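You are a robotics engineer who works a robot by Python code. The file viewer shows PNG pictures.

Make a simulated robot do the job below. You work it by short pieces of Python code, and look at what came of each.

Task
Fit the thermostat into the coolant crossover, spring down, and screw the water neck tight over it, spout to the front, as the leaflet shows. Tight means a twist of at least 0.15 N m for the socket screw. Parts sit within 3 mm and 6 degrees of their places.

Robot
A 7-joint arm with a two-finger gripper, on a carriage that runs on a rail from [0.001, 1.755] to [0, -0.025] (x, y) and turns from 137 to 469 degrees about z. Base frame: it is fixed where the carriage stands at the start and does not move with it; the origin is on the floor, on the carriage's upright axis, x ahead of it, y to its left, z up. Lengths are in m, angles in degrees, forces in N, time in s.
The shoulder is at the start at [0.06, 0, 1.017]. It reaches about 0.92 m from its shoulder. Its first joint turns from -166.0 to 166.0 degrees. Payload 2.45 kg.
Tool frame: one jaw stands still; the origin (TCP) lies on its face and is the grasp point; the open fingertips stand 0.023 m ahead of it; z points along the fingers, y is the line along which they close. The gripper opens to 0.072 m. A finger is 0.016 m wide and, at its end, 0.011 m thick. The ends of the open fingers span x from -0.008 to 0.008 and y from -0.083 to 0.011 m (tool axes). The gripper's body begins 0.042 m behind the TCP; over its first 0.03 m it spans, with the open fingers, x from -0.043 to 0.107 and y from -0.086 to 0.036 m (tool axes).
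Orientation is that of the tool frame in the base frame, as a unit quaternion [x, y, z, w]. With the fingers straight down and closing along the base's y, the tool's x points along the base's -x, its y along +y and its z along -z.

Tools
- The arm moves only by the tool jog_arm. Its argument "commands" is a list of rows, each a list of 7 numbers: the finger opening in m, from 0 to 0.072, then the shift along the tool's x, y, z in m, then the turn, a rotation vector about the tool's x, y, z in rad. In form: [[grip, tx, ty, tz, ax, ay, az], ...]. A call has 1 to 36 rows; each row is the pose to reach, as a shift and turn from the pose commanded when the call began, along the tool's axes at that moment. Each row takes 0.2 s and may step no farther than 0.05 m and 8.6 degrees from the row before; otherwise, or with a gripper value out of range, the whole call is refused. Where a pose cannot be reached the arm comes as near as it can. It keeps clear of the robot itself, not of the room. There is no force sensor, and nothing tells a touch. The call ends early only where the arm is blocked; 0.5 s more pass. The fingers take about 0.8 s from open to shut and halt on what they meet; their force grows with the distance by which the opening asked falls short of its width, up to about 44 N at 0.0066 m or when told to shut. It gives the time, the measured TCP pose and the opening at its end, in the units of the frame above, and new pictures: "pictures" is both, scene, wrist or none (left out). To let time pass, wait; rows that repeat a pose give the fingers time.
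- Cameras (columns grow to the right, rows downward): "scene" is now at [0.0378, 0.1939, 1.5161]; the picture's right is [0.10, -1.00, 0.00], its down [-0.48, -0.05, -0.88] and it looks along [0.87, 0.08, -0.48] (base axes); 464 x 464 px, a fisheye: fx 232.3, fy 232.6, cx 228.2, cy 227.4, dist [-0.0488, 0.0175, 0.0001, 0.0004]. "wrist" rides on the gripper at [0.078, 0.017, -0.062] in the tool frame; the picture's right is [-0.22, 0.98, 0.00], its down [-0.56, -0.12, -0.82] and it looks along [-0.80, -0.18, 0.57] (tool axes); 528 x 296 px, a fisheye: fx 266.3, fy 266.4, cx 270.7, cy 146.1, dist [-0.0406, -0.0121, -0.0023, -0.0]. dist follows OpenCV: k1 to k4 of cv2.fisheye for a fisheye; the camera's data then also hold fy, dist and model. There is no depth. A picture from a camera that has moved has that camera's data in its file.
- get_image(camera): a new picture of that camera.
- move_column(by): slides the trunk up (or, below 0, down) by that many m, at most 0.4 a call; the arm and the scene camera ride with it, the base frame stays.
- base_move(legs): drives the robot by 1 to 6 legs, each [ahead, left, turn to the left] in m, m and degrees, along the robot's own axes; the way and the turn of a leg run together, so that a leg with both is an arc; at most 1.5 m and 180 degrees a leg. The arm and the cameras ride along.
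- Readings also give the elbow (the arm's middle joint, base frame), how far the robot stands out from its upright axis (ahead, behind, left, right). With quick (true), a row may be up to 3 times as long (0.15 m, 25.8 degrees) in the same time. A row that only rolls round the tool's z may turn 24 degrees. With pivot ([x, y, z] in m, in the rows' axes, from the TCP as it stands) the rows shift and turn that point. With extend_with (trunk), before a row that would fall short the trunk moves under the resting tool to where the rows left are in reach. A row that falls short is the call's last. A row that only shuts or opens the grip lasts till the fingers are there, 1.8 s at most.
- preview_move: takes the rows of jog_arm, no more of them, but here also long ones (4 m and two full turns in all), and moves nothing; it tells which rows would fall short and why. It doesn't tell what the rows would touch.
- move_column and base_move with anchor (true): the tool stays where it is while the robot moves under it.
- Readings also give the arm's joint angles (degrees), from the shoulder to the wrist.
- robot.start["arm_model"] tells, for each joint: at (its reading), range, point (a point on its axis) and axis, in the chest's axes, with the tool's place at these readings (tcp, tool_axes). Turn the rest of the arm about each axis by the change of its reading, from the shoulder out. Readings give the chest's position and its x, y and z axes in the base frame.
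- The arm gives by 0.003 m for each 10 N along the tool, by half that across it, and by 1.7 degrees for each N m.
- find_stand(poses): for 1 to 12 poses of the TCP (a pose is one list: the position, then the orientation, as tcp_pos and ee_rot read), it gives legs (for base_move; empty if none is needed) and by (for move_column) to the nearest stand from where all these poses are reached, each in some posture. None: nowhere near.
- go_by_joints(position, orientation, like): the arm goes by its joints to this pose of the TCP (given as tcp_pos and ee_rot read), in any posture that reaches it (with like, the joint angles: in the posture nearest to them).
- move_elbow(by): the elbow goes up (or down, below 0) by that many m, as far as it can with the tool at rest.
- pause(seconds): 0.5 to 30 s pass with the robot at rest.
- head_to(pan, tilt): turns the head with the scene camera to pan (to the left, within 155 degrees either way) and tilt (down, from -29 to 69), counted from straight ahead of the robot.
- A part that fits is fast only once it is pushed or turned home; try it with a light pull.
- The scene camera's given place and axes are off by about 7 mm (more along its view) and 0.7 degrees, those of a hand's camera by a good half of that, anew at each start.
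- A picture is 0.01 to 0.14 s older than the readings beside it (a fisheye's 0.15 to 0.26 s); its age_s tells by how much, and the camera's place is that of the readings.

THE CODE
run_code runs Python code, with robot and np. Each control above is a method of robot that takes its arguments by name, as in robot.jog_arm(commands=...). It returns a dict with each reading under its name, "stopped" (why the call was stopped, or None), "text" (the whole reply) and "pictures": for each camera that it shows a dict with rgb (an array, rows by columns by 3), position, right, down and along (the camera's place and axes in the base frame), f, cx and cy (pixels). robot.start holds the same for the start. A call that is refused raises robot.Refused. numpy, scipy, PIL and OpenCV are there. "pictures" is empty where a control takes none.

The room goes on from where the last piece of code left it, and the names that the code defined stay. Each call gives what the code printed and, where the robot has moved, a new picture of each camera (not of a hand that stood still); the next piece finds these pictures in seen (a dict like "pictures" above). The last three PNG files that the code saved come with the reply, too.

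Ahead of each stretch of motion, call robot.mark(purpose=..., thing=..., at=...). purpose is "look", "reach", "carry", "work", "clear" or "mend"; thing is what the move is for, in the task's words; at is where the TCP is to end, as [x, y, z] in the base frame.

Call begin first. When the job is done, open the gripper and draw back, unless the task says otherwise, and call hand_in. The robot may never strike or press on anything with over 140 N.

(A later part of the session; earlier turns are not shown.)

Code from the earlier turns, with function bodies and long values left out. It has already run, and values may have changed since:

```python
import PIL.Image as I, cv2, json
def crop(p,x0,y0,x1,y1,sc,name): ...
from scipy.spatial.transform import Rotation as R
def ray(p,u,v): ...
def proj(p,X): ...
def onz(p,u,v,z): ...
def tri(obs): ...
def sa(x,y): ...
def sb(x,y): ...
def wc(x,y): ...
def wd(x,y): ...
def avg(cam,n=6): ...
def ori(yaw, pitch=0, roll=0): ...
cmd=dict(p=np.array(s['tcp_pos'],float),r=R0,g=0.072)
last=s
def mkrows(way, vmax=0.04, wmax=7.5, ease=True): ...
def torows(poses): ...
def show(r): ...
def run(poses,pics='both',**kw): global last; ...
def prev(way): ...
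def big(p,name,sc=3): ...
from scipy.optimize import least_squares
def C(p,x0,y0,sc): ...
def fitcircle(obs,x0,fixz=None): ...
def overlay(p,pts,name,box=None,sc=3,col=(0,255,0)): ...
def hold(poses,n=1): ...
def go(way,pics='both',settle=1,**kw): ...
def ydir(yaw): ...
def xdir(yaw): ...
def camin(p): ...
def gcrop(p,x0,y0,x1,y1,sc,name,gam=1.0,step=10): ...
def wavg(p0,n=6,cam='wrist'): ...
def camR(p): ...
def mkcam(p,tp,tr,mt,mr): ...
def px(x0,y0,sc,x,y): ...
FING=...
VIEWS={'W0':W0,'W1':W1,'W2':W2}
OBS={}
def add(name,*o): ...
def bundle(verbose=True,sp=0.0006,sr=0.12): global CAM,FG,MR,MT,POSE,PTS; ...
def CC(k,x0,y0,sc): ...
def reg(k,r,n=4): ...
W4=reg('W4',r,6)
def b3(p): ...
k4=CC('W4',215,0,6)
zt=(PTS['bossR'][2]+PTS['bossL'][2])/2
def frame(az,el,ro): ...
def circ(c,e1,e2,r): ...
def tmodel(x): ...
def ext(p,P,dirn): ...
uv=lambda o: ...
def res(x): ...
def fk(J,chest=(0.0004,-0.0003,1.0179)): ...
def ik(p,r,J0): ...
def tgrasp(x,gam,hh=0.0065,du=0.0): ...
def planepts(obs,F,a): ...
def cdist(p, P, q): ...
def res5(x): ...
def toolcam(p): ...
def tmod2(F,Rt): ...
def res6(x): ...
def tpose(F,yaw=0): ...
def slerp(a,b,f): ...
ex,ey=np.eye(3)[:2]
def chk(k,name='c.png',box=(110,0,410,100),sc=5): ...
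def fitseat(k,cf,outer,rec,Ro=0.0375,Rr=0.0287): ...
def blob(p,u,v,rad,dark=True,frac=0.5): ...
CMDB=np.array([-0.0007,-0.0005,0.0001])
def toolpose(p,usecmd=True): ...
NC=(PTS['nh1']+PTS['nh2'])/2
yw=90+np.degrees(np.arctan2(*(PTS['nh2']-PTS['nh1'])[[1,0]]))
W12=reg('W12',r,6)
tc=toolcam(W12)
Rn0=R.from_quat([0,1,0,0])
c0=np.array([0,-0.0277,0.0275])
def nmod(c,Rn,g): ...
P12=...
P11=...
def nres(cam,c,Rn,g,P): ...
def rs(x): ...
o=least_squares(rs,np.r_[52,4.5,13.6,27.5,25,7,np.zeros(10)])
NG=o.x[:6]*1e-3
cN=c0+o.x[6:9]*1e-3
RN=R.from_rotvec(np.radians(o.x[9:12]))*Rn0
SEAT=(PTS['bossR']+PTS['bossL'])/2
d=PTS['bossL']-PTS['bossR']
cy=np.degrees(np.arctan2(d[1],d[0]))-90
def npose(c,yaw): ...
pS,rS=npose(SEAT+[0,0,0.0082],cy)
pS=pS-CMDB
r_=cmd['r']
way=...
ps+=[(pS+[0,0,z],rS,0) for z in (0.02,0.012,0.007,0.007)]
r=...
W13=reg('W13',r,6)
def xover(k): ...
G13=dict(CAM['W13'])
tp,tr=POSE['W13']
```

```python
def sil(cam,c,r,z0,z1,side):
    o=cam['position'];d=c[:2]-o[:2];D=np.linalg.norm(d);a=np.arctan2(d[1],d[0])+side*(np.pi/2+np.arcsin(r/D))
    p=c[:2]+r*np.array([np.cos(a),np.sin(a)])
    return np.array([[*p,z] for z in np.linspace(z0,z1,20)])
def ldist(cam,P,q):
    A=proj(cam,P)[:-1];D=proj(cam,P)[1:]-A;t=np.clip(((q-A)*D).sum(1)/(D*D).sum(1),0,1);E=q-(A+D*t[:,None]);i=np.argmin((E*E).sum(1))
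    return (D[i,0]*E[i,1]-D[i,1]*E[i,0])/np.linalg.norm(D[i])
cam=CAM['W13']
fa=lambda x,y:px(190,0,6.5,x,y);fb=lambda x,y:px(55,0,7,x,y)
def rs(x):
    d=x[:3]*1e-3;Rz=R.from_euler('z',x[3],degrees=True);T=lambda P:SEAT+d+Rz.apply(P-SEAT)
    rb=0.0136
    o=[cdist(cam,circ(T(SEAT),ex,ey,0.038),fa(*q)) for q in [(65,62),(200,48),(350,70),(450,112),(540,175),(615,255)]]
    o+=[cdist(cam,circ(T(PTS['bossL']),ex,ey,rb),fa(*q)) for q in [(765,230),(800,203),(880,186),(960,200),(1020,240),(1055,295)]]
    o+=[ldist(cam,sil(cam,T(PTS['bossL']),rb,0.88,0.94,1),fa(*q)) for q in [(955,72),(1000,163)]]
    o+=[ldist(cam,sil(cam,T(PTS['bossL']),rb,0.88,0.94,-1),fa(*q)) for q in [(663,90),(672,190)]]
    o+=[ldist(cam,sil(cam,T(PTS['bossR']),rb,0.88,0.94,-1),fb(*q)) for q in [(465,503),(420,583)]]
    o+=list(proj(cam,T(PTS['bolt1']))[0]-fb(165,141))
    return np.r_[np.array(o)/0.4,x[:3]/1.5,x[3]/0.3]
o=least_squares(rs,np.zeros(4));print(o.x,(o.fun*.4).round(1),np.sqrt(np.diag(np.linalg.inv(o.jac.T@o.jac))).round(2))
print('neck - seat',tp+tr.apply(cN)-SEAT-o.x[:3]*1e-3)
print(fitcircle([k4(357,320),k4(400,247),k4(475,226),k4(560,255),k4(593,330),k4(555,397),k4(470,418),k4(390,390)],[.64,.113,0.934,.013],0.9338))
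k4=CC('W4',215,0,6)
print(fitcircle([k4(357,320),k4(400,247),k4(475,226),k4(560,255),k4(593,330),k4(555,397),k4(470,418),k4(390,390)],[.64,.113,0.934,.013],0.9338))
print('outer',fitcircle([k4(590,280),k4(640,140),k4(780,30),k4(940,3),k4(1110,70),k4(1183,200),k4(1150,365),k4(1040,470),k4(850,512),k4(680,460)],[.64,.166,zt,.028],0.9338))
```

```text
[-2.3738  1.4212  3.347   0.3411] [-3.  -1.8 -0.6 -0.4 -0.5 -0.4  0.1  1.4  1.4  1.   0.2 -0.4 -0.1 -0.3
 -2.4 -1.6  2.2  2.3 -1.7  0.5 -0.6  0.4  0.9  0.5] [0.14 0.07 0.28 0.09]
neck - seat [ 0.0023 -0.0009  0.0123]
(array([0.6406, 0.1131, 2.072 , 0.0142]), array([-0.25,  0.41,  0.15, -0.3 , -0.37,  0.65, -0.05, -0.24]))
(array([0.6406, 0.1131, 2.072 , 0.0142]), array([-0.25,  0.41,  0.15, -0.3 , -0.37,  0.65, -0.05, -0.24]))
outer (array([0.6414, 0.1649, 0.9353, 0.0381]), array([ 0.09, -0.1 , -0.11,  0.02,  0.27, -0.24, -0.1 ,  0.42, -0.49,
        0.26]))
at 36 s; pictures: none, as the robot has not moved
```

```python
def rs(x,wb=0.3):
    d=x[:3]*1e-3;Rz=R.from_euler('z',x[3],degrees=True);T=lambda P:SEAT+d+Rz.apply(P-SEAT)
    rb=0.0142
    o=[wb*cdist(cam,circ(T(SEAT),ex,ey,0.038),fa(*q)) for q in [(200,48),(350,70),(450,112),(540,175),(615,255)]]
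    o+=[cdist(cam,circ(T(PTS['bossL']),ex,ey,rb),fa(*q)) for q in [(800,203),(880,186),(960,200),(1020,240),(1055,295)]]
    o+=[ldist(cam,sil(cam,T(PTS['bossL']),rb,0.88,0.94,1),fa(*q)) for q in [(955,72),(1000,163)]]
    o+=[ldist(cam,sil(cam,T(PTS['bossR']),rb,0.88,0.94,-1),fb(*q)) for q in [(465,503),(420,583)]]
    o+=list(proj(cam,T(PTS['bolt1']))[0]-fb(165,141))
    return np.r_[np.array(o)/0.4,x[:3]/1.0,x[3]/0.3]
o=least_squares(rs,np.zeros(4));print(o.x,(o.fun*.4).round(1),np.sqrt(np.diag(np.linalg.inv(o.jac.T@o.jac))).round(2))
print('neck - seat',tp+tr.apply(cN)-SEAT-o.x[:3]*1e-3)
d=o.x[:3]*1e-3
overlay(G13,np.vstack([circ(SEAT+d,ex,ey,0.038),circ(SEAT+d-[0,0,0.005],ex,ey,0.038),circ(SEAT+d,ex,ey,0.029),circ(PTS['bossL']+d,ex,ey,0.0142)[::2],circ(PTS['bossL']+d-[0,0,0.04],ex,ey,0.0142)[::2]]),'a.png',(190,0,370,90),8)
gcrop(W13,190,0,370,90,8,'b.png',0.9)
```

```text
[-2.0521  0.9019  1.8965 -0.0395] [-0.6 -0.3 -0.1 -0.1  0.  -0.5  0.1  0.2 -0.1 -0.1 -0.3 -0.5  0.8  0.9
 -1.2 -0.7 -0.8  0.4  0.8 -0.1] [0.15 0.1  0.3  0.1 ]
neck - seat [ 0.002  -0.0004  0.0137]
at 36 s; pictures: a.png, b.png
```

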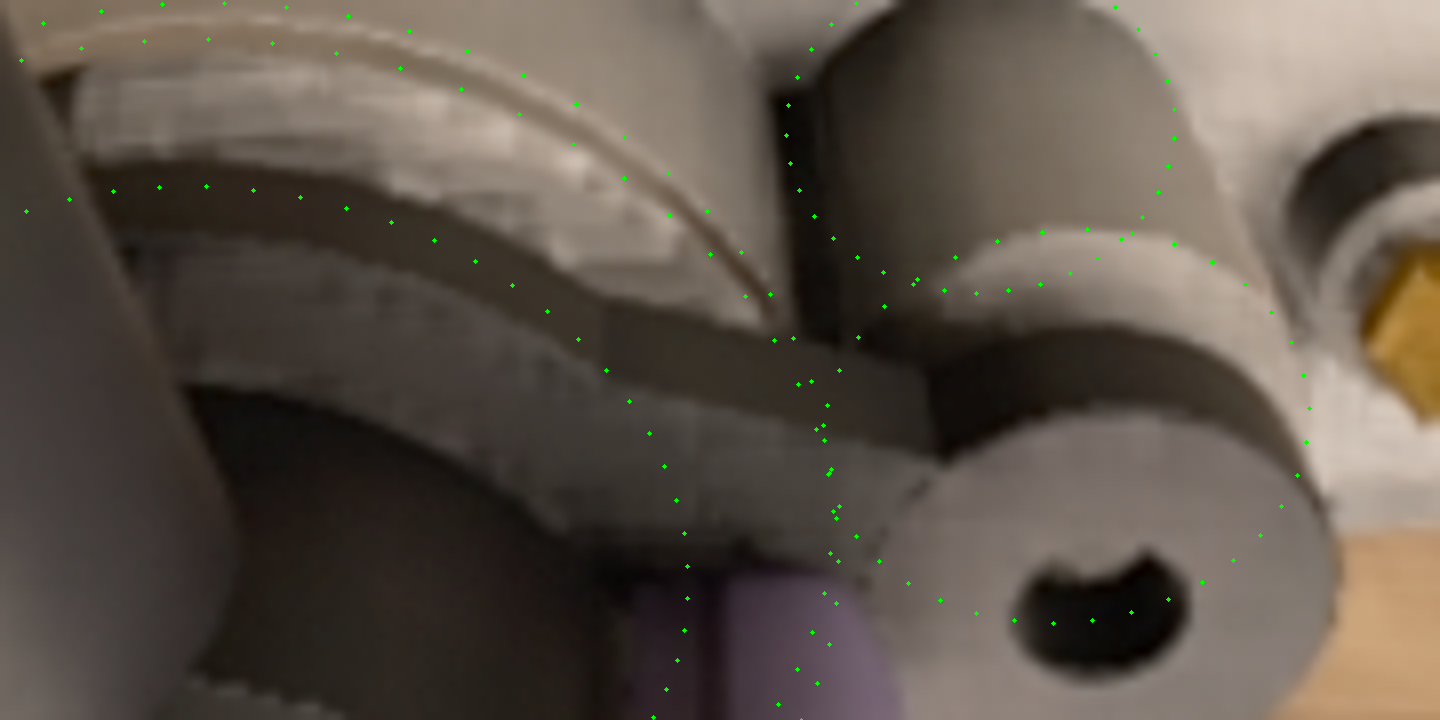

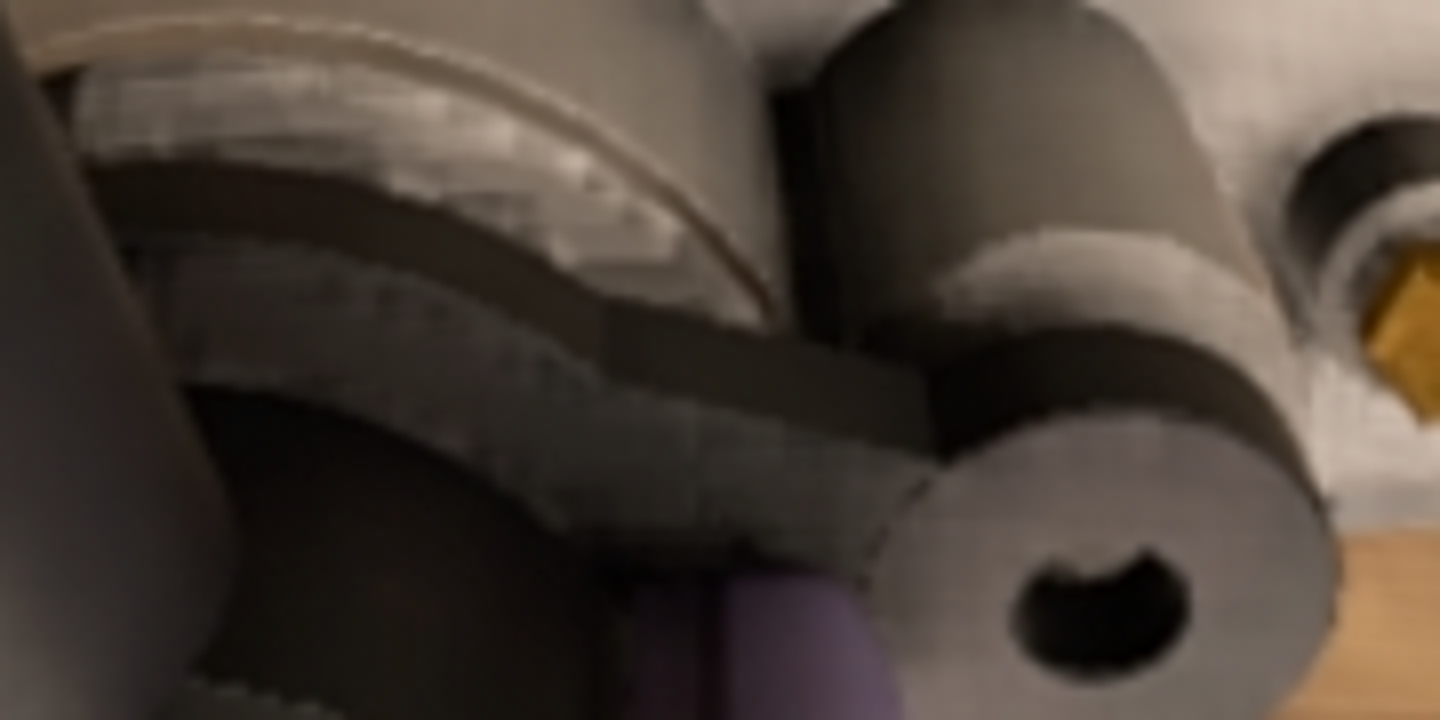

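```python
p0=cmd['p'].copy();r_=cmd['r']
ps=[(p0+[-0.001,0.0004,-0.003],r_,0),(p0+[-0.0012,0.0005,-0.0055],r_,0),(p0+[-0.0012,0.0005,-0.0068],r_,0)]
r=run(hold(ps))
W14=reg('W14',r,8)
gcrop(W14,190,0,380,110,7.5,'b.png',0.7)
gcrop(W14,60,10,170,140,7,'a.png',0.7)
```

```text
t 36.9 tcp [0.6373, 0.1933, 0.9696] ypr [-0.46  0.12  0.11] w 0.0553 J [9.7, 56.0, 56.6, 75.9, -71.3, 85.7, 24.2] stopped None | err mm [-0.7 -0.3  1.2]
at 37 s; pictures: scene, wrist, b.png, a.png
```

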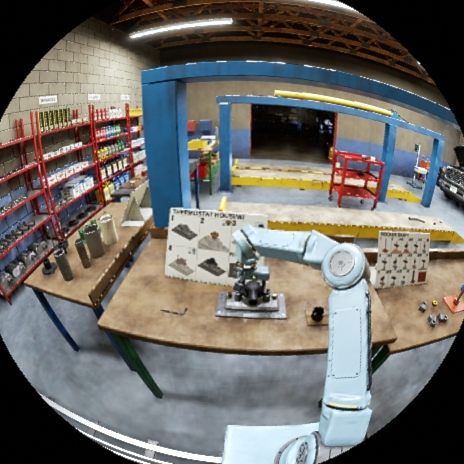

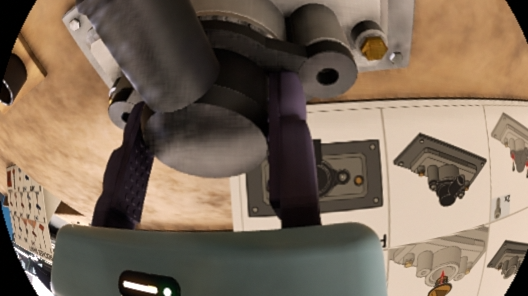

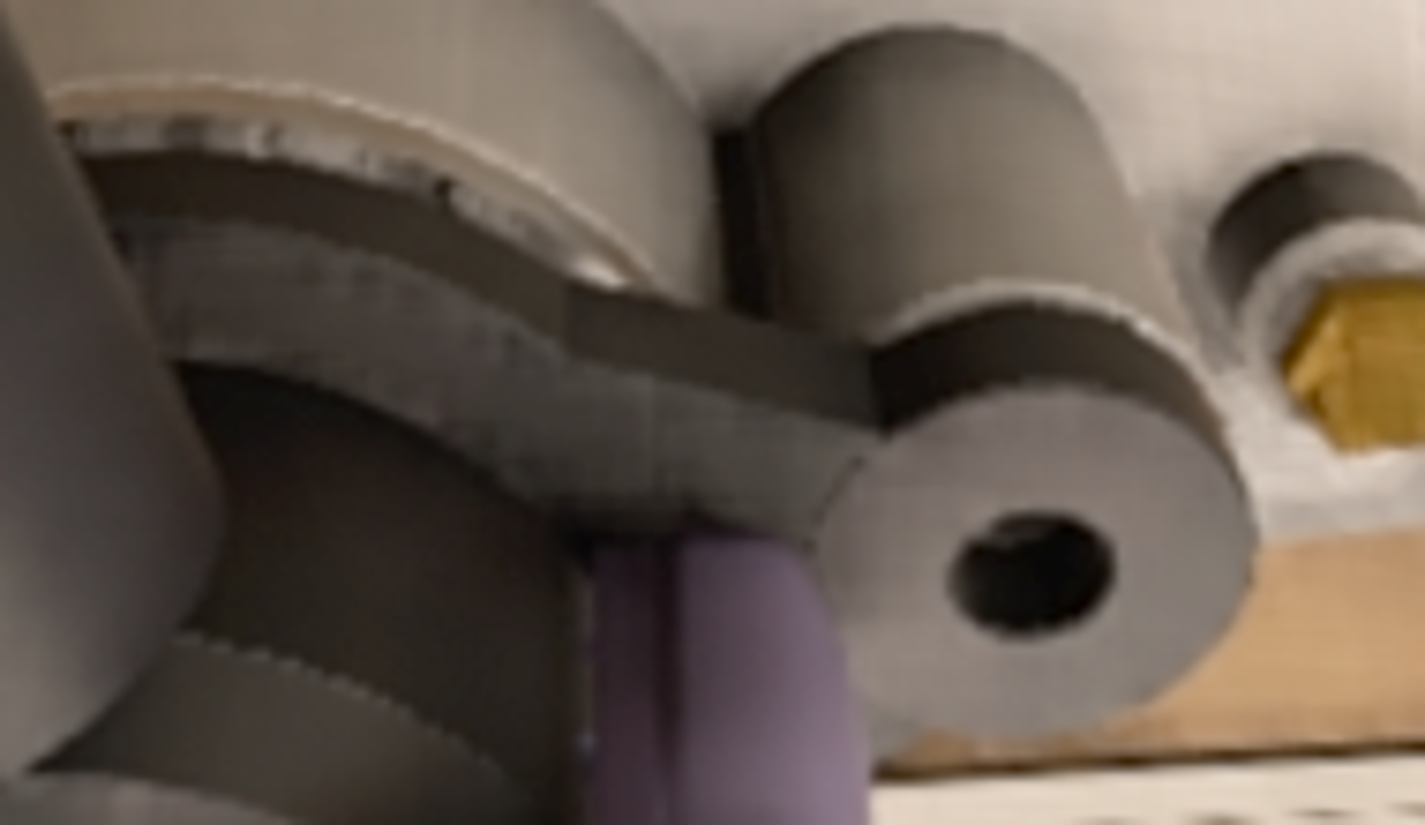

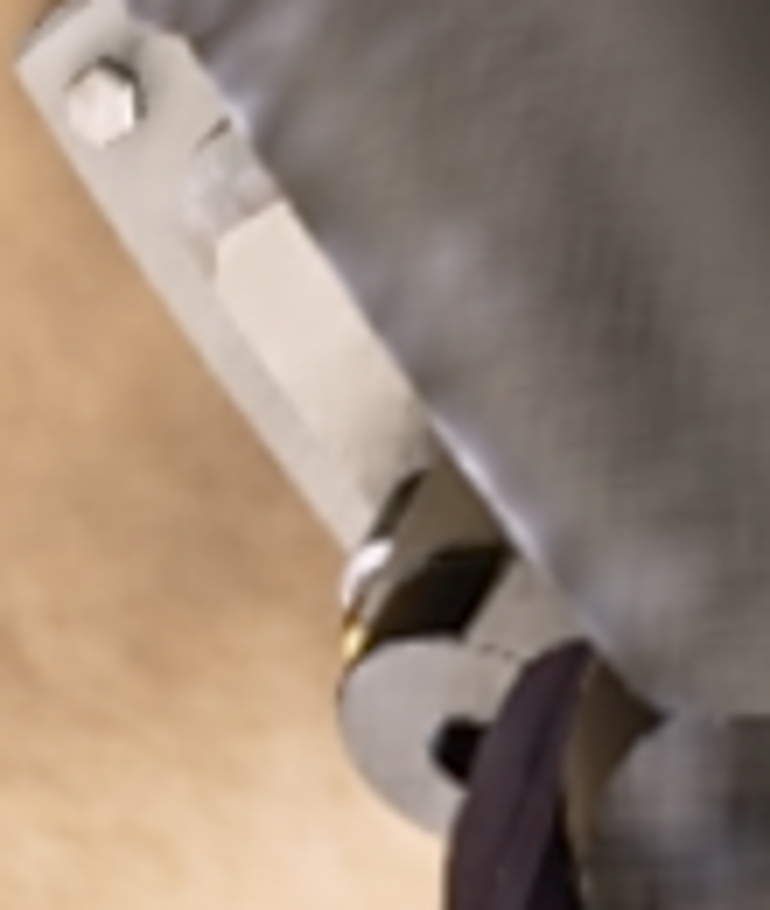

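```python
tc=toolcam(W14)
X,Y,Z=RN.as_matrix().T
fa=lambda x,y:px(190,0,7.5,x,y);fb=lambda x,y:px(60,10,7,x,y)
print('in-hand check',[round(cdist(tc,nmod(cN,RN,NG)['h1'],fa(*q)),1) for q in [(947,575),(1040,510),(1117,565),(1025,638)]])
def silT(cam,c,r,side):
    o=cam['position'];d=c-o;dx,dy=d@X,d@Y;D=np.hypot(dx,dy);a=np.arctan2(dy,dx)+side*(np.pi/2+np.arcsin(r/D))
    p=c+r*(X*np.cos(a)+Y*np.sin(a));return np.array([p+Z*z for z in np.linspace(-0.05,0.01,20)])
for gap in (0,0.0005,0.001):
  def rs(x):
    c=cN-Z*(0.0082+gap)+(X*x[0]+Y*x[1])*1e-3;Yr=Y*np.cos(np.radians(x[2]))-X*np.sin(np.radians(x[2]))
    L=c+Yr*0.05205;Rr=c-Yr*0.05205
    o=[cdist(tc,circ(L,X,Y,0.0142),fa(*q)) for q in [(880,328),(935,296),(1020,280),(1100,291),(1170,333),(1215,400)]]
    o+=[ldist(tc,silT(tc,L,0.0142,1),fa(*q)) for q in [(1110,150),(1170,292)]]
    o+=[ldist(tc,silT(tc,L,0.0142,-1),fa(*q)) for q in [(757,140),(768,280)]]
    o+=[0.5*cdist(tc,circ(c,X,Y,0.038),fa(*q)) for q in [(100,118),(220,110),(340,123),(460,165),(560,222),(630,280)]]
    o+=[ldist(tc,silT(tc,Rr,0.0142,-1),fb(*q)) for q in [(425,472),(385,555),(358,620)]]
    return np.array(o)/0.4
  o=least_squares(rs,np.zeros(3));print(gap,'seat-neck',o.x.round(2),(o.fun*.4).round(1),np.sqrt(np.diag(np.linalg.inv(o.jac.T@o.jac))).round(2))
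```

```text
in-hand check [np.float64(0.4), np.float64(-0.3), np.float64(-0.1), np.float64(0.1)]
0 seat-neck [-0.38  0.1  -0.14] [-0.1  0.8  0.9  0.7 -0.4 -1.8  1.1  1.7 -3.  -2.2 -0.6 -0.2  0.2  0.1
 -0.  -0.3  0.8  0.2 -0.6] [0.09 0.08 0.11]
0.0005 seat-neck [-0.2   0.12 -0.29] [-0.1  0.7  0.9  0.7 -0.3 -1.6  1.   1.5 -3.  -2.1 -0.7 -0.3  0.1 -0.
 -0.2 -0.4  0.8  0.2 -0.6] [0.09 0.08 0.11]
0.001 seat-neck [-0.03  0.13 -0.44] [-0.1  0.7  0.9  0.8 -0.3 -1.5  0.8  1.4 -2.9 -2.  -0.8 -0.4 -0.  -0.1
 -0.3 -0.5  0.9  0.3 -0.5] [0.09 0.08 0.11]
at 37 s; pictures: none, as the robot has not moved
```

```python
p0=cmd['p'].copy()+[-0.0003,0,-0.0012];r_=cmd['r']
robot.mark(purpose="clear",thing="water neck",at=list(p0+[-0.005,0.004,0.036]))
ps=[(p0,r_,0),(p0,r_,0.064),(p0+[0,0.002,0.0008],r_,0.064),(p0+[0,0.004,0.004],r_,0.064),(p0+[0,0.004,0.018],r_,0.064),(p0+[-0.005,0.004,0.036],r_,0.064)]
r=run(hold(ps))
W15=reg('W15',r,8);big(W15,'a.png')
gcrop(W15,110,0,360,110,6,'b.png',0.7)
```

```text
t 38.9 tcp [0.6333, 0.1966, 1.0038] ypr [-0.46  0.12  0.11] w 0.0644 J [9.2, 53.0, 56.6, 74.6, -69.6, 88.9, 21.7] stopped None | err mm [ 0.6 -1.   0.6]
at 39 s; pictures: scene, wrist, a.png, b.png
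```

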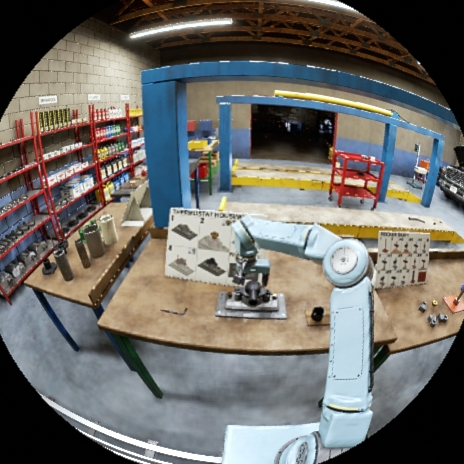

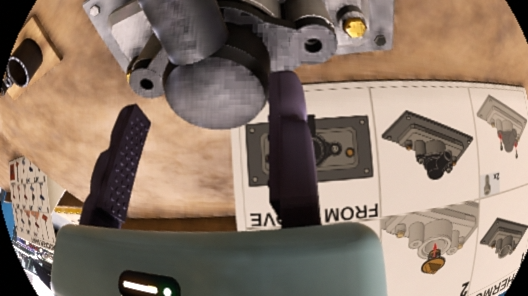

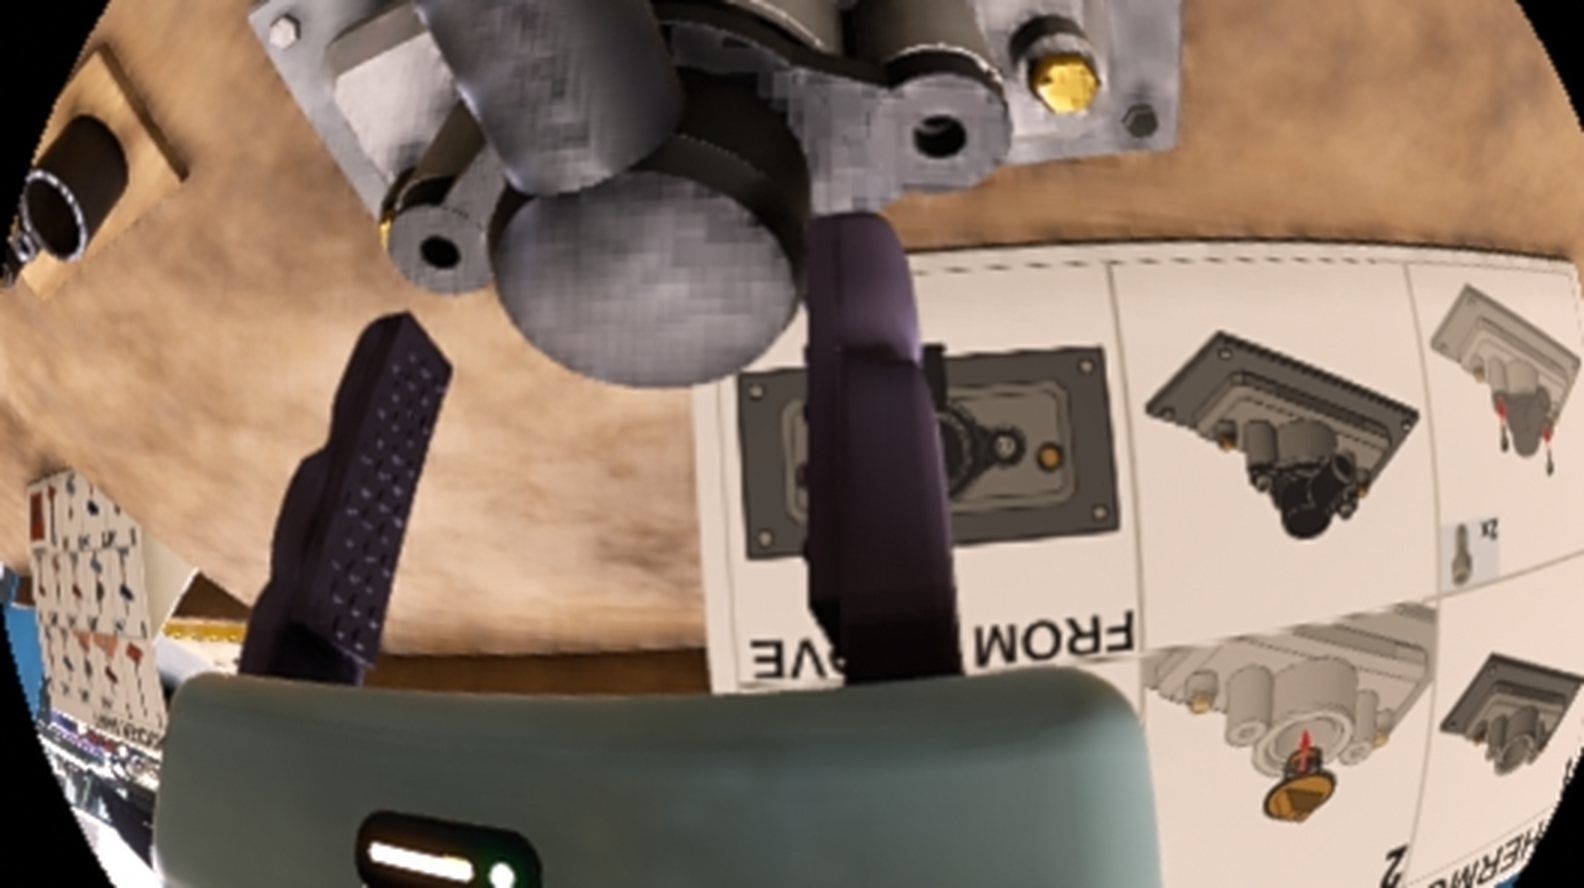

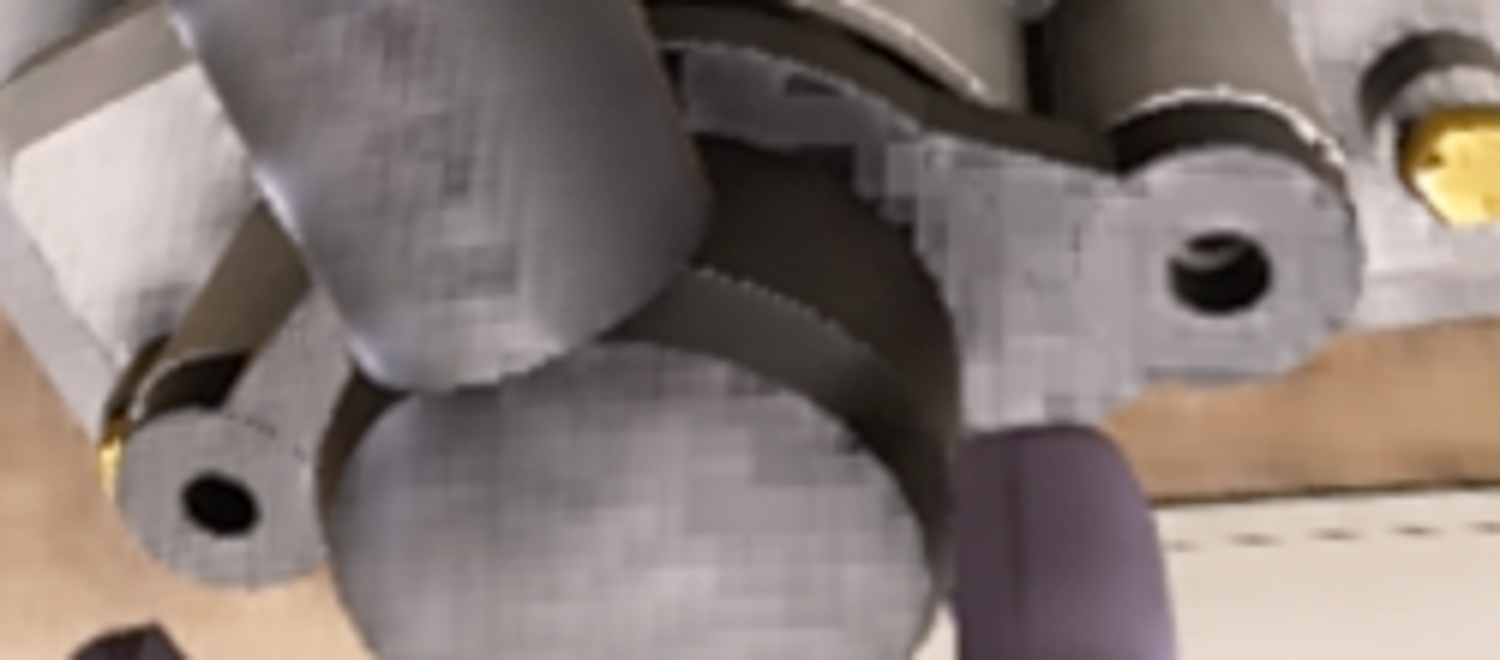

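```python
add('holeL',(W15,*px(110,0,6,1220,272)),(W14,*px(190,0,7.5,1032,572)),(W13,*px(190,0,8,1100,607)))
add('holeR',blob(W15,*px(110,0,6,220,503),9),(W14,*proj(toolcam(W14),cN-Y*0.05205)[0]))
OBS['holeL']=OBS['holeL'][:2]
add('bolt1',b3(W15)(284,32),(W14,*px(60,10,7,100,107)),(W13,*px(55,0,7,165,141)))
add('bolt4',b3(W15)(1141,121),b3(W13)(1187,157),(W14,395.5,58.2))
OBS['bolt4']=OBS['bolt4'][:2]
add('scrA',b3(W12)(1487,149));add('scrB',b3(W12)(1428,339));add('slvB',b3(W12)(1372,291));add('bolt1',b3(W12)(1079,624))
bundle(False,sp=0.0005,sr=0.1);print({k:PTS[k].round(4).tolist() for k in ('holeL','holeR','bossL','bossR','scrA','scrB','slvB')})
yw=90;sA=PTS['scrA']
pA=np.array([sA[0],sA[1],0.911])+ydir(yw)*0.0065-CMDB
robot.mark(purpose="reach",thing="socket screw",at=list(pA))
r_=cmd['r']
way=[(np.array([0.62,0.14,1.012]),ori(12),0.055),(np.array([0.595,0.0,1.0]),ori(45),0.04),(pA+ydir(yw)*0.004+[0,0.03,0.035],ori(86),0.024),(pA+ydir(yw)*0.004+[0,0,0.017],ori(yw),0.022)]
ps=hold(mkrows(way,vmax=0.038));print(len(ps),robot.preview_move(commands=torows(ps))['text'])
r=run(ps)
W16=reg('W16',r,8);big(W16,'a.png')
gcrop(W16,190,0,320,150,7,'b.png',0.7)
```

```text
mount [ 0.0736  0.0162 -0.0599] [-4.33 -0.45  1.61 -0.13  0.1   0.01] sd [0.34 0.24 0.45 0.1  0.08 0.07] fg [ 7.4492  1.1283 22.9775] scene [ 1.64  1.15  0.99  0.11  0.09 -0.06] cost 69.02000364157051
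W0 [ 0.12  0.34 -0.05  0.04 -0.01  0.01] pose-cmd [-0.3  0.2 -0.4] [-0.03 -0.02  0.04]
W1 [-1.06 -1.26 -0.06  0.    0.1  -0.09] pose-cmd [-1.1 -2.1  0.8] [ 0.1  -0.09  0.05]
W2 [ 0.05  0.31  0.21 -0.03  0.04  0.17] pose-cmd [-0.2 -1.   0.3] [-0.16  0.07 -0.13]
W3 [ 0.06 -0.67  0.45 -0.05 -0.05 -0.06] pose-cmd [-0.6 -1.2 -0.1] [-0.25 -0.07 -0.08]
W4 [-0.15  0.08 -0.09 -0.04  0.03  0.07] pose-cmd [-1.  -0.1 -0.9] [-0.34  0.08  0.13]
W5 [-0.2  -0.06 -0.19  0.01  0.   -0.01] pose-cmd [-1.4  0.4  0.6] [ 0.15 -0.05 -0.  ]
W6 [ 0.43 -0.02 -0.74  0.1  -0.08 -0.06] pose-cmd [-0.6 -0.1 -0.1] [ 0.14 -0.02 -0.12]
W7 [ 0.17  0.34  0.21  0.01 -0.01  0.01] pose-cmd [-0.7  0.2  0.7] [-0.17  0.19 -0.29]
W8 [-0.  0. -0. -0. -0. -0.] pose-cmd [-1.  -0.7 -0.1] [-0.07  0.04 -0.11]
W9 [ 0. -0.  0.  0.  0. -0.] pose-cmd [-0.3 -0.5  0.3] [-0.01  0.05 -0.24]
W10 [ 0. -0. -0.  0. -0.  0.] pose-cmd [-1.  -1.3  0.7] [0.02 0.07 0.13]
W11 [ 0.02  3.1   1.3   0.09  0.02 -0.03] pose-cmd [-0.8  2.2  0.9] [ 0.14  0.3  -0.04]
W12 [ 0.33 -0.48 -1.14 -0.05 -0.06  0.01] pose-cmd [-1.1 -1.6 -0.3] [-0.01 -0.06  0.14]
W13 [ 0.27 -0.12  0.05 -0.01 -0.02 -0.  ] pose-cmd [-0.5 -0.1  0.6] [-0.08 -0.04  0.16]
W14 [ 0.03  0.46 -0.03  0.01  0.    0.  ] pose-cmd [-0.1  0.2  0.9] [-0.04 -0.12  0.24]
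W15 [-0.38 -0.46  0.07 -0.03  0.03 -0.  ] pose-cmd [-0.  -0.7  0.5] [-0.08 -0.12  0.28]
{'holeL': [0.6439, 0.2186, 0.938], 'holeR': [0.6429, 0.1106, 0.9401], 'bossL': [0.6403, 0.2171, 0.9339], 'bossR': [0.6402, 0.1129, 0.934], 'scrA': [0.58, -0.1875, 0.8953], 'scrB': [0.5661, -0.1415, 0.8944], 'slvB': [0.5809, -0.1457, 0.8872]}
15 every row is in reach
t 42.4 tcp [0.5693, -0.1874, 0.9278] ypr [89.84 -0.16  0.16] w 0.0214 J [57.5, 57.1, 64.5, 95.4, -78.1, 77.8, -89.1] stopped None | err mm [-0.9 -0.4 -0.1]
at 42 s; pictures: scene, wrist, a.png, b.png
```

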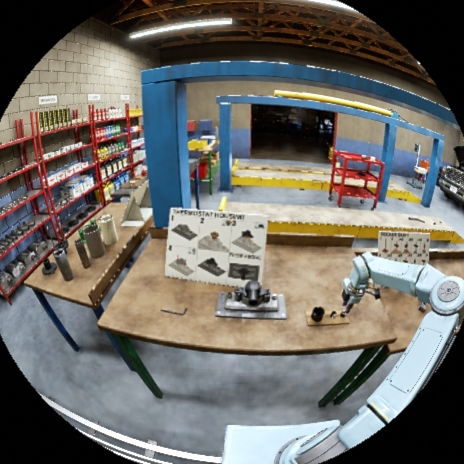

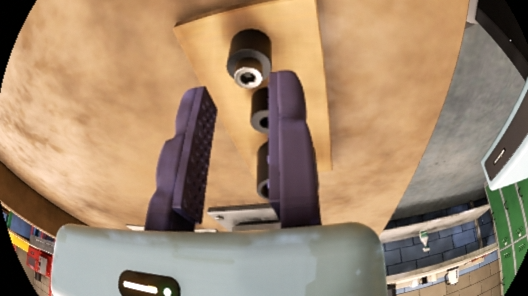

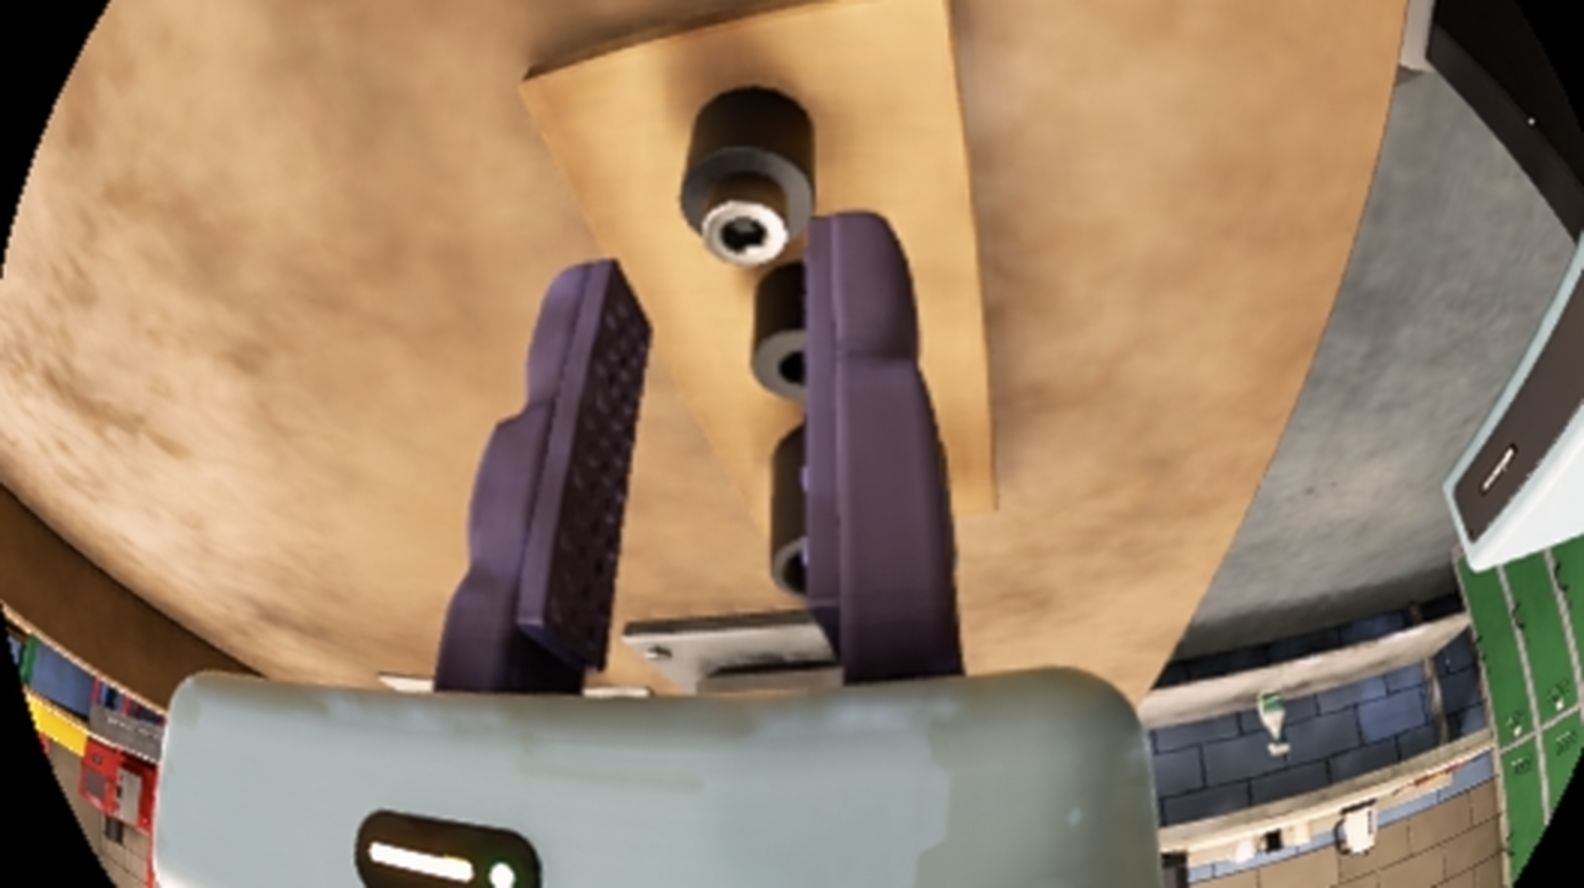

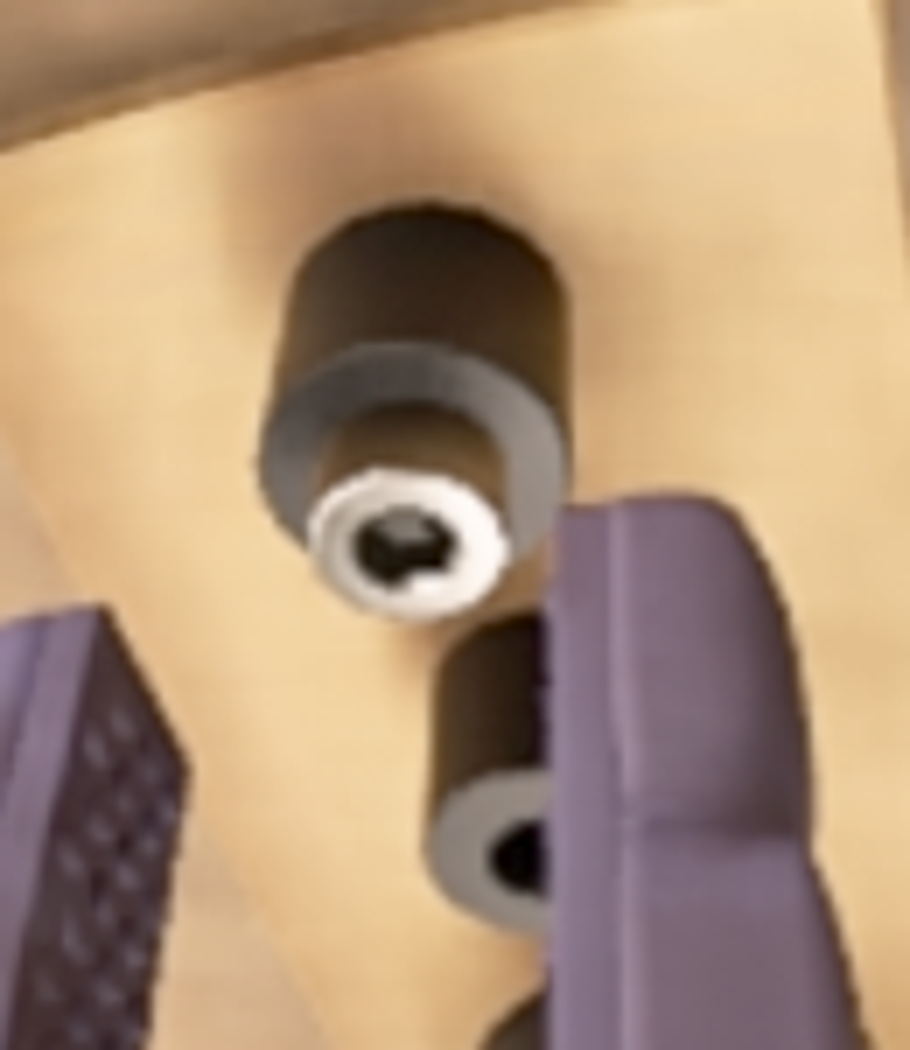

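```python
def snap(k,n=6,wait=0.5,contact=False):
    global last
    if wait: last=robot.pause(seconds=wait)
    ps=[robot.get_image(camera='wrist')['pictures']['wrist'] for _ in range(n)]
    p=dict(ps[-1]);p['f32']=np.mean([q['rgb'] for q in ps],0);p['rgb']=p['f32'].round().astype(np.uint8)
    p.update(tcp=np.array(last['tcp_pos']),rot=R.from_quat(last['ee_rot']),cmdp=cmd['p'].copy(),cmdr=cmd['r'],contact=contact,settled=True,w=last['width'])
    tp,tr=toolpose(p);POSE[k]=(tp,tr);CAM[k]=mkcam(p,tp,tr,MT,MR);ALL[k]=p
    return p
ALL={}
W17=snap('W17');show(last)
print(W17['position'],W16['position'])
def shift(a,b,box):
    x0,y0,x1,y1=box
    A=a['rgb'][y0:y1,x0:x1].astype(np.float32).mean(2);B=b['rgb'][y0:y1,x0:x1].astype(np.float32).mean(2)
    M=np.eye(2,3,dtype=np.float32);cc,M=cv2.findTransformECC(A,B,M,cv2.MOTION_TRANSLATION,(3,200,1e-6),None,1);return M[:,2].round(2),round(cc,3)
print(shift(W16,W17,(222,20,266,92)),shift(W16,W17,(170,80,225,140)))
gcrop(W17,190,0,320,150,7,'b.png',0.7)
```

```text
t 42.9 tcp [0.5694, -0.1873, 0.9279] ypr [89.84 -0.16  0.16] w 0.0214 J [57.5, 57.1, 64.5, 95.4, -78.1, 77.8, -89.1] stopped None | err mm [-0.8 -0.3 -0. ]
[ 0.5528 -0.2652  0.9906] [ 0.5528 -0.2654  0.9905]
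(array([-0.29, -0.53], dtype=float32), 0.987) (array([ 9.5 , -1.49], dtype=float32), 0.963)
at 43 s; pictures: scene, wrist, b.png
```

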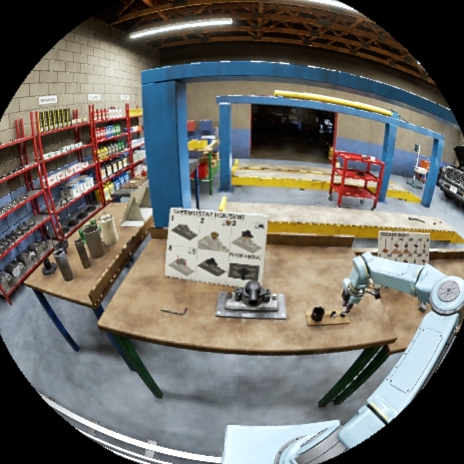

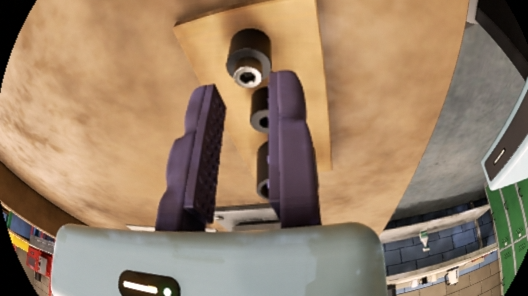

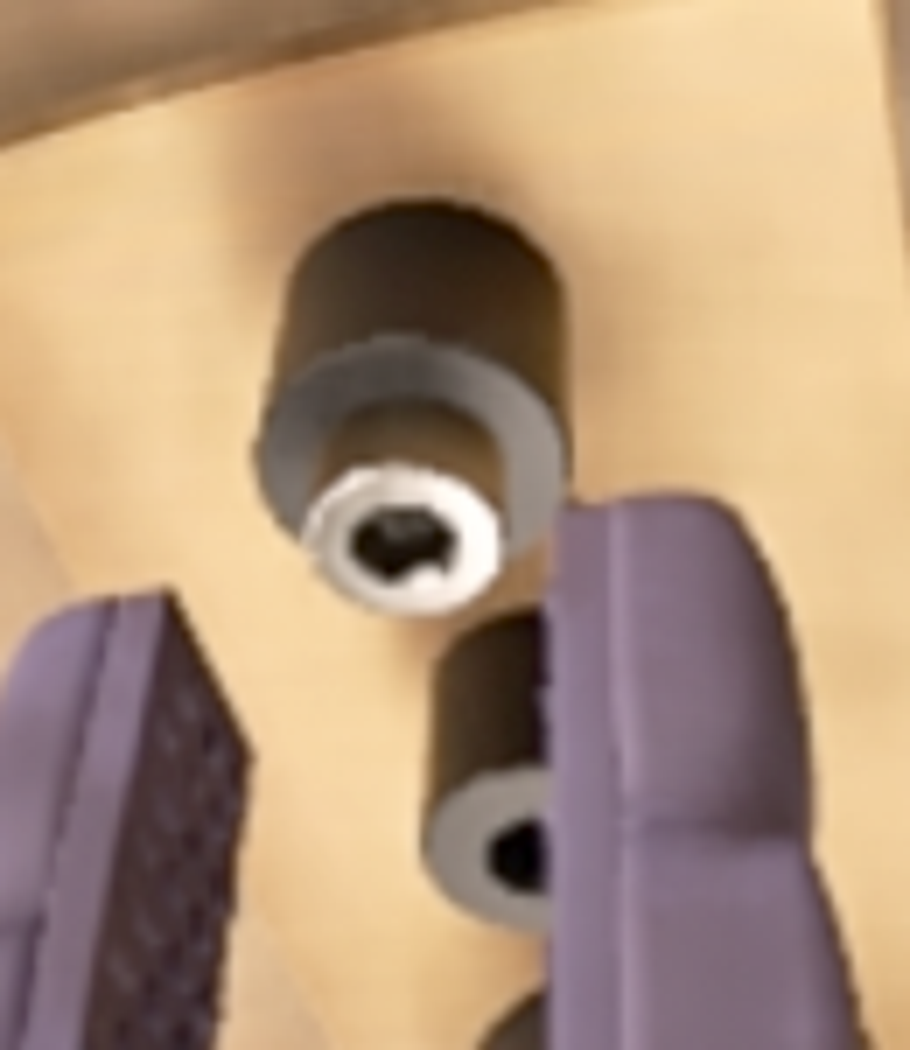

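```python
FING=[f for f in FING if f[0]!=0.026]+[(0.022,1,px(190,0,7,168,588)),(0.022,-1,px(190,0,7,256,752)),(0.026,1,px(170,0,7,255,600)),(0.026,-1,px(170,0,7,342,765))]
VIEWS['W17']=W17
for k in ('holeL','holeR'): OBS.pop(k)
c17=C(W17,190,0,7)
add('scrA',c17(404,541));add('slvB',c17(533,855));add('boardFR',c17(-1,-1));OBS['boardFR'].pop()
add('bolt2',b3(W17)(657,652));OBS['bolt2'].pop()
bundle(True,sp=0.0006,sr=0.1)
k17=CC('W17',190,0,7)
HP=[(303,535),(330,485),(400,463),(470,490),(503,545),(480,598),(415,618),(340,592)]
print('head',fitcircle([k17(*q) for q in HP],[*sA[:2],0.89,0.0065],PTS['scrA'][2]))
print('sleeve',fitcircle([k17(*q) for q in [(255,455),(290,385),(410,335),(520,375),(570,465),(545,535),(290,535)]],[*sA[:2],0.89,0.0105],PTS['slvB'][2]))
tp,tr=POSE['W17'];print(tr.inv().apply(PTS['scrA']-tp))
```

```text
fing 0.072 1 [ 0.22 -0.2 ]
fing 0.072 -1 [0.13 0.18]
fing 0.06 1 [0.2 0.3]
fing 0.06 -1 [0.16 0.4 ]
fing None 1 [-0.22 -0.26]
fing 0.022 1 [ 0.59 -0.1 ]
fing 0.022 -1 [-0.2   0.05]
fing 0.026 1 [-0.49  0.08]
fing 0.026 -1 [-0.59 -0.34]
pin [ 0.5808 -0.0805  0.9215] [('W0', 0.4), ('W1', 0.2), ('W2', 0.2)]
scrA [ 0.5802 -0.1873  0.8951] [('W0', 0.3), ('W1', 0.4), ('W2', 0.5), ('S', 0.4), ('W4', 0.3), ('W5', 0.5), ('W6', 0.4), ('W11', 0.3), ('W12', 0.2), ('W17', 0.3)]
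scrB [ 0.5664 -0.1414  0.8944] [('W0', 0.2), ('W1', 0.3), ('W2', 1.0), ('S', 0.4), ('W4', 0.1), ('W5', 0.7), ('W6', 0.4), ('W11', 0.3), ('W12', 0.0)]
slvB [ 0.5812 -0.1456  0.8872] [('W0', 0.5), ('W1', 0.1), ('W2', 1.0), ('W4', 0.5), ('W3', 0.2), ('W5', 0.9), ('W6', 0.3), ('W11', 0.4), ('W12', 0.3), ('W17', 0.5)]
nh1 [ 0.6606 -0.1548  0.8684] [('W0', 0.6), ('W2', 0.1), ('S', 0.3), ('W4', 0.3), ('W3', 0.3), ('W5', 0.4), ('W6', 0.0), ('W11', 0.1)]
nh2 [ 0.7625 -0.1355  0.8686] [('W2', 0.2), ('S', 0.3), ('W4', 0.2), ('W3', 0.2), ('W11', 0.0)]
ntop [ 0.7115 -0.1451  0.8949] [('W0', 0.1), ('W2', 0.3), ('W3', 0.0), ('W4', 0.4)]
t1 [ 0.5783 -0.092   0.921 ] [('W1', 0.1), ('W2', 0.1)]
t2 [ 0.5719 -0.0728  0.9212] [('W1', 0.3), ('W2', 0.2)]
t3 [ 0.5832 -0.0691  0.9202] [('W1', 0.8), ('W2', 0.5)]
t4 [ 0.5902 -0.0875  0.9211] [('W1', 0.7), ('W2', 0.5)]
b2 [ 0.5691 -0.0647  0.9055] [('W1', 0.8), ('W2', 0.5)]
b3 [ 0.5801 -0.061   0.9046] [('W1', 0.3), ('W2', 0.2)]
boardFR [ 0.5443 -0.2102  0.8637] [('W0', 0.2), ('W1', 0.2), ('S', 0.6)]
bolt1 [0.5898 0.0478 0.8705] [('W0', 0.4), ('W1', 0.2), ('S', 0.8), ('W11', 0.2), ('W15', 0.2), ('W14', 0.1), ('W13', 0.0), ('W12', 0.4)]
bolt2 [0.6924 0.0481 0.8699] [('W0', 0.5), ('W1', 0.3), ('S', 0.2), ('W4', 0.4), ('W5', 0.1), ('W6', 0.2), ('W11', 0.5)]
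bossR [0.6403 0.1127 0.9341] [('S', 0.0), ('W0', 0.1), ('W4', 0.0), ('W7', 0.0)]
bossL [0.6403 0.2165 0.934 ] [('S', 0.3), ('W0', 0.2), ('W4', 0.1), ('W7', 0.1)]
bolt4 [0.695  0.284  0.8653] [('W15', 0.1), ('W13', 0.1)]
mount [ 0.0732  0.0157 -0.0595] [-4.74 -1.04  1.98 -0.08  0.18  0.03] sd [0.33 0.22 0.46 0.1  0.08 0.07] fg [ 7.4604  0.708  22.9076] scene [ 2.63  0.67  0.05  0.12  0.09 -0.04] cost 64.2308653998715
W0 [ 0.34  0.58 -0.07  0.03 -0.03 -0.01] pose-cmd [-0.1  0.4 -0.4] [-0.04 -0.03  0.02]
W1 [-0.87 -0.92 -0.1   0.01  0.08 -0.09] pose-cmd [-0.9 -1.8  0.7] [ 0.11 -0.11  0.05]
W2 [ 0.4   0.48  0.26 -0.02  0.03  0.18] pose-cmd [ 0.1 -0.8  0.4] [-0.15  0.06 -0.12]
W3 [ 0.52 -0.63  0.48 -0.04 -0.05 -0.03] pose-cmd [-0.2 -1.1 -0.1] [-0.24 -0.08 -0.05]
W4 [-0.23  0.08  0.05 -0.06  0.02  0.04] pose-cmd [-1.1 -0.1 -0.8] [-0.36  0.08  0.1 ]
W5 [-0.22  0.04 -0.08 -0.01  0.01 -0.02] pose-cmd [-1.4  0.5  0.7] [ 0.13 -0.05 -0.01]
W6 [ 0.5   0.12 -0.69  0.07 -0.07 -0.06] pose-cmd [-0.6  0.1 -0.1] [ 0.11 -0.   -0.13]
W7 [ 0.    0.28  0.26  0.01 -0.    0.  ] pose-cmd [-0.8  0.2  0.7] [-0.17  0.19 -0.3 ]
W8 [-0. -0.  0.  0. -0.  0.] pose-cmd [-1.  -0.7 -0.1] [-0.07  0.04 -0.11]
W9 [ 0. -0.  0.  0. -0.  0.] pose-cmd [-0.3 -0.5  0.3] [-0.01  0.05 -0.24]
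W10 [ 0. -0. -0.  0.  0. -0.] pose-cmd [-1.  -1.3  0.7] [0.02 0.07 0.13]
W11 [-0.15  3.02  1.46  0.09  0.02 -0.04] pose-cmd [-0.9  2.1  1.1] [ 0.14  0.3  -0.05]
W12 [ 0.26 -0.63 -0.97 -0.05 -0.04  0.  ] pose-cmd [-1.1 -1.8 -0.2] [-0.01 -0.04  0.13]
W13 [ 0.18 -0.13  0.07 -0.01 -0.01 -0.  ] pose-cmd [-0.6 -0.1  0.6] [-0.08 -0.03  0.15]
W14 [-0.11  0.12 -0.14  0.02  0.   -0.01] pose-cmd [-0.3 -0.1  0.8] [-0.04 -0.12  0.23]
W15 [-0.42 -0.25  0.22 -0.04  0.03 -0.  ] pose-cmd [-0.  -0.5  0.6] [-0.08 -0.12  0.28]
W16 [-0. -0. -0. -0.  0.  0.] pose-cmd [-0.9  0.1  0.1] [ 0.14  0.13 -0.12]
W17 [-0.32 -0.56 -0.51 -0.02  0.01  0.03] pose-cmd [-1.1 -0.4 -0.3] [ 0.11  0.15 -0.1 ]
head (array([ 0.5801, -0.187 ,  4.1263,  0.0065]), array([ 0.09,  0.36,  0.36, -0.66, -0.27,  0.68,  0.29, -0.84]))
sleeve (array([ 0.58  , -0.1871,  0.89  ,  0.0107]), array([ 0.05, -0.32,  0.57, -0.31, -0.25,  0.3 , -0.03]))
[-0.0001 -0.0112  0.0324]
at 43 s; pictures: none, as the robot has not moved
```

```python
rg=cmd['r'];pA=cmd['p']+rg.apply([0.0,-0.0046,0.0162])
robot.mark(purpose="reach",thing="socket screw",at=list(pA))
ps=[(pA+rg.apply([0,0.0035,-0.009]),rg,0.022),(pA+rg.apply([0,0.0025,-0.002]),rg,0.022),(pA+rg.apply([0,0.0012,0]),rg,0.018),(pA,rg,0.0145),(pA,rg,0),(pA,rg,0),(pA,rg,0)]
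r=run(ps,'none')
if 0.009<r['width']<0.0145:
    robot.mark(purpose="carry",thing="socket screw",at=[0.634,0.113,0.98])
    r=run([(pA+[0,0,z],rg,0) for z in (0.004,0.013,0.024,0.034,0.038)],'none')
W18=snap('W18');big(W18,'a.png');gcrop(W18,210,20,310,130,9,'b.png',0.7)
```

```text
t 44.7 tcp [0.573, -0.1872, 0.9119] ypr [89.92 -0.16 -0.16] w 0.0118 J [56.7, 58.5, 63.3, 95.2, -78.9, 75.9, -87.8] stopped None | err mm [-1.8 -0.2  0.2]
t 46.1 tcp [0.5741, -0.1889, 0.9492] ypr [89.92 -0.16 -0.16] w 0.0118 J [57.4, 55.7, 65.5, 93.5, -76.9, 80.0, -91.4] stopped None | err mm [-0.7 -1.9 -0.5]
at 47 s; pictures: scene, wrist, a.png, b.png
```

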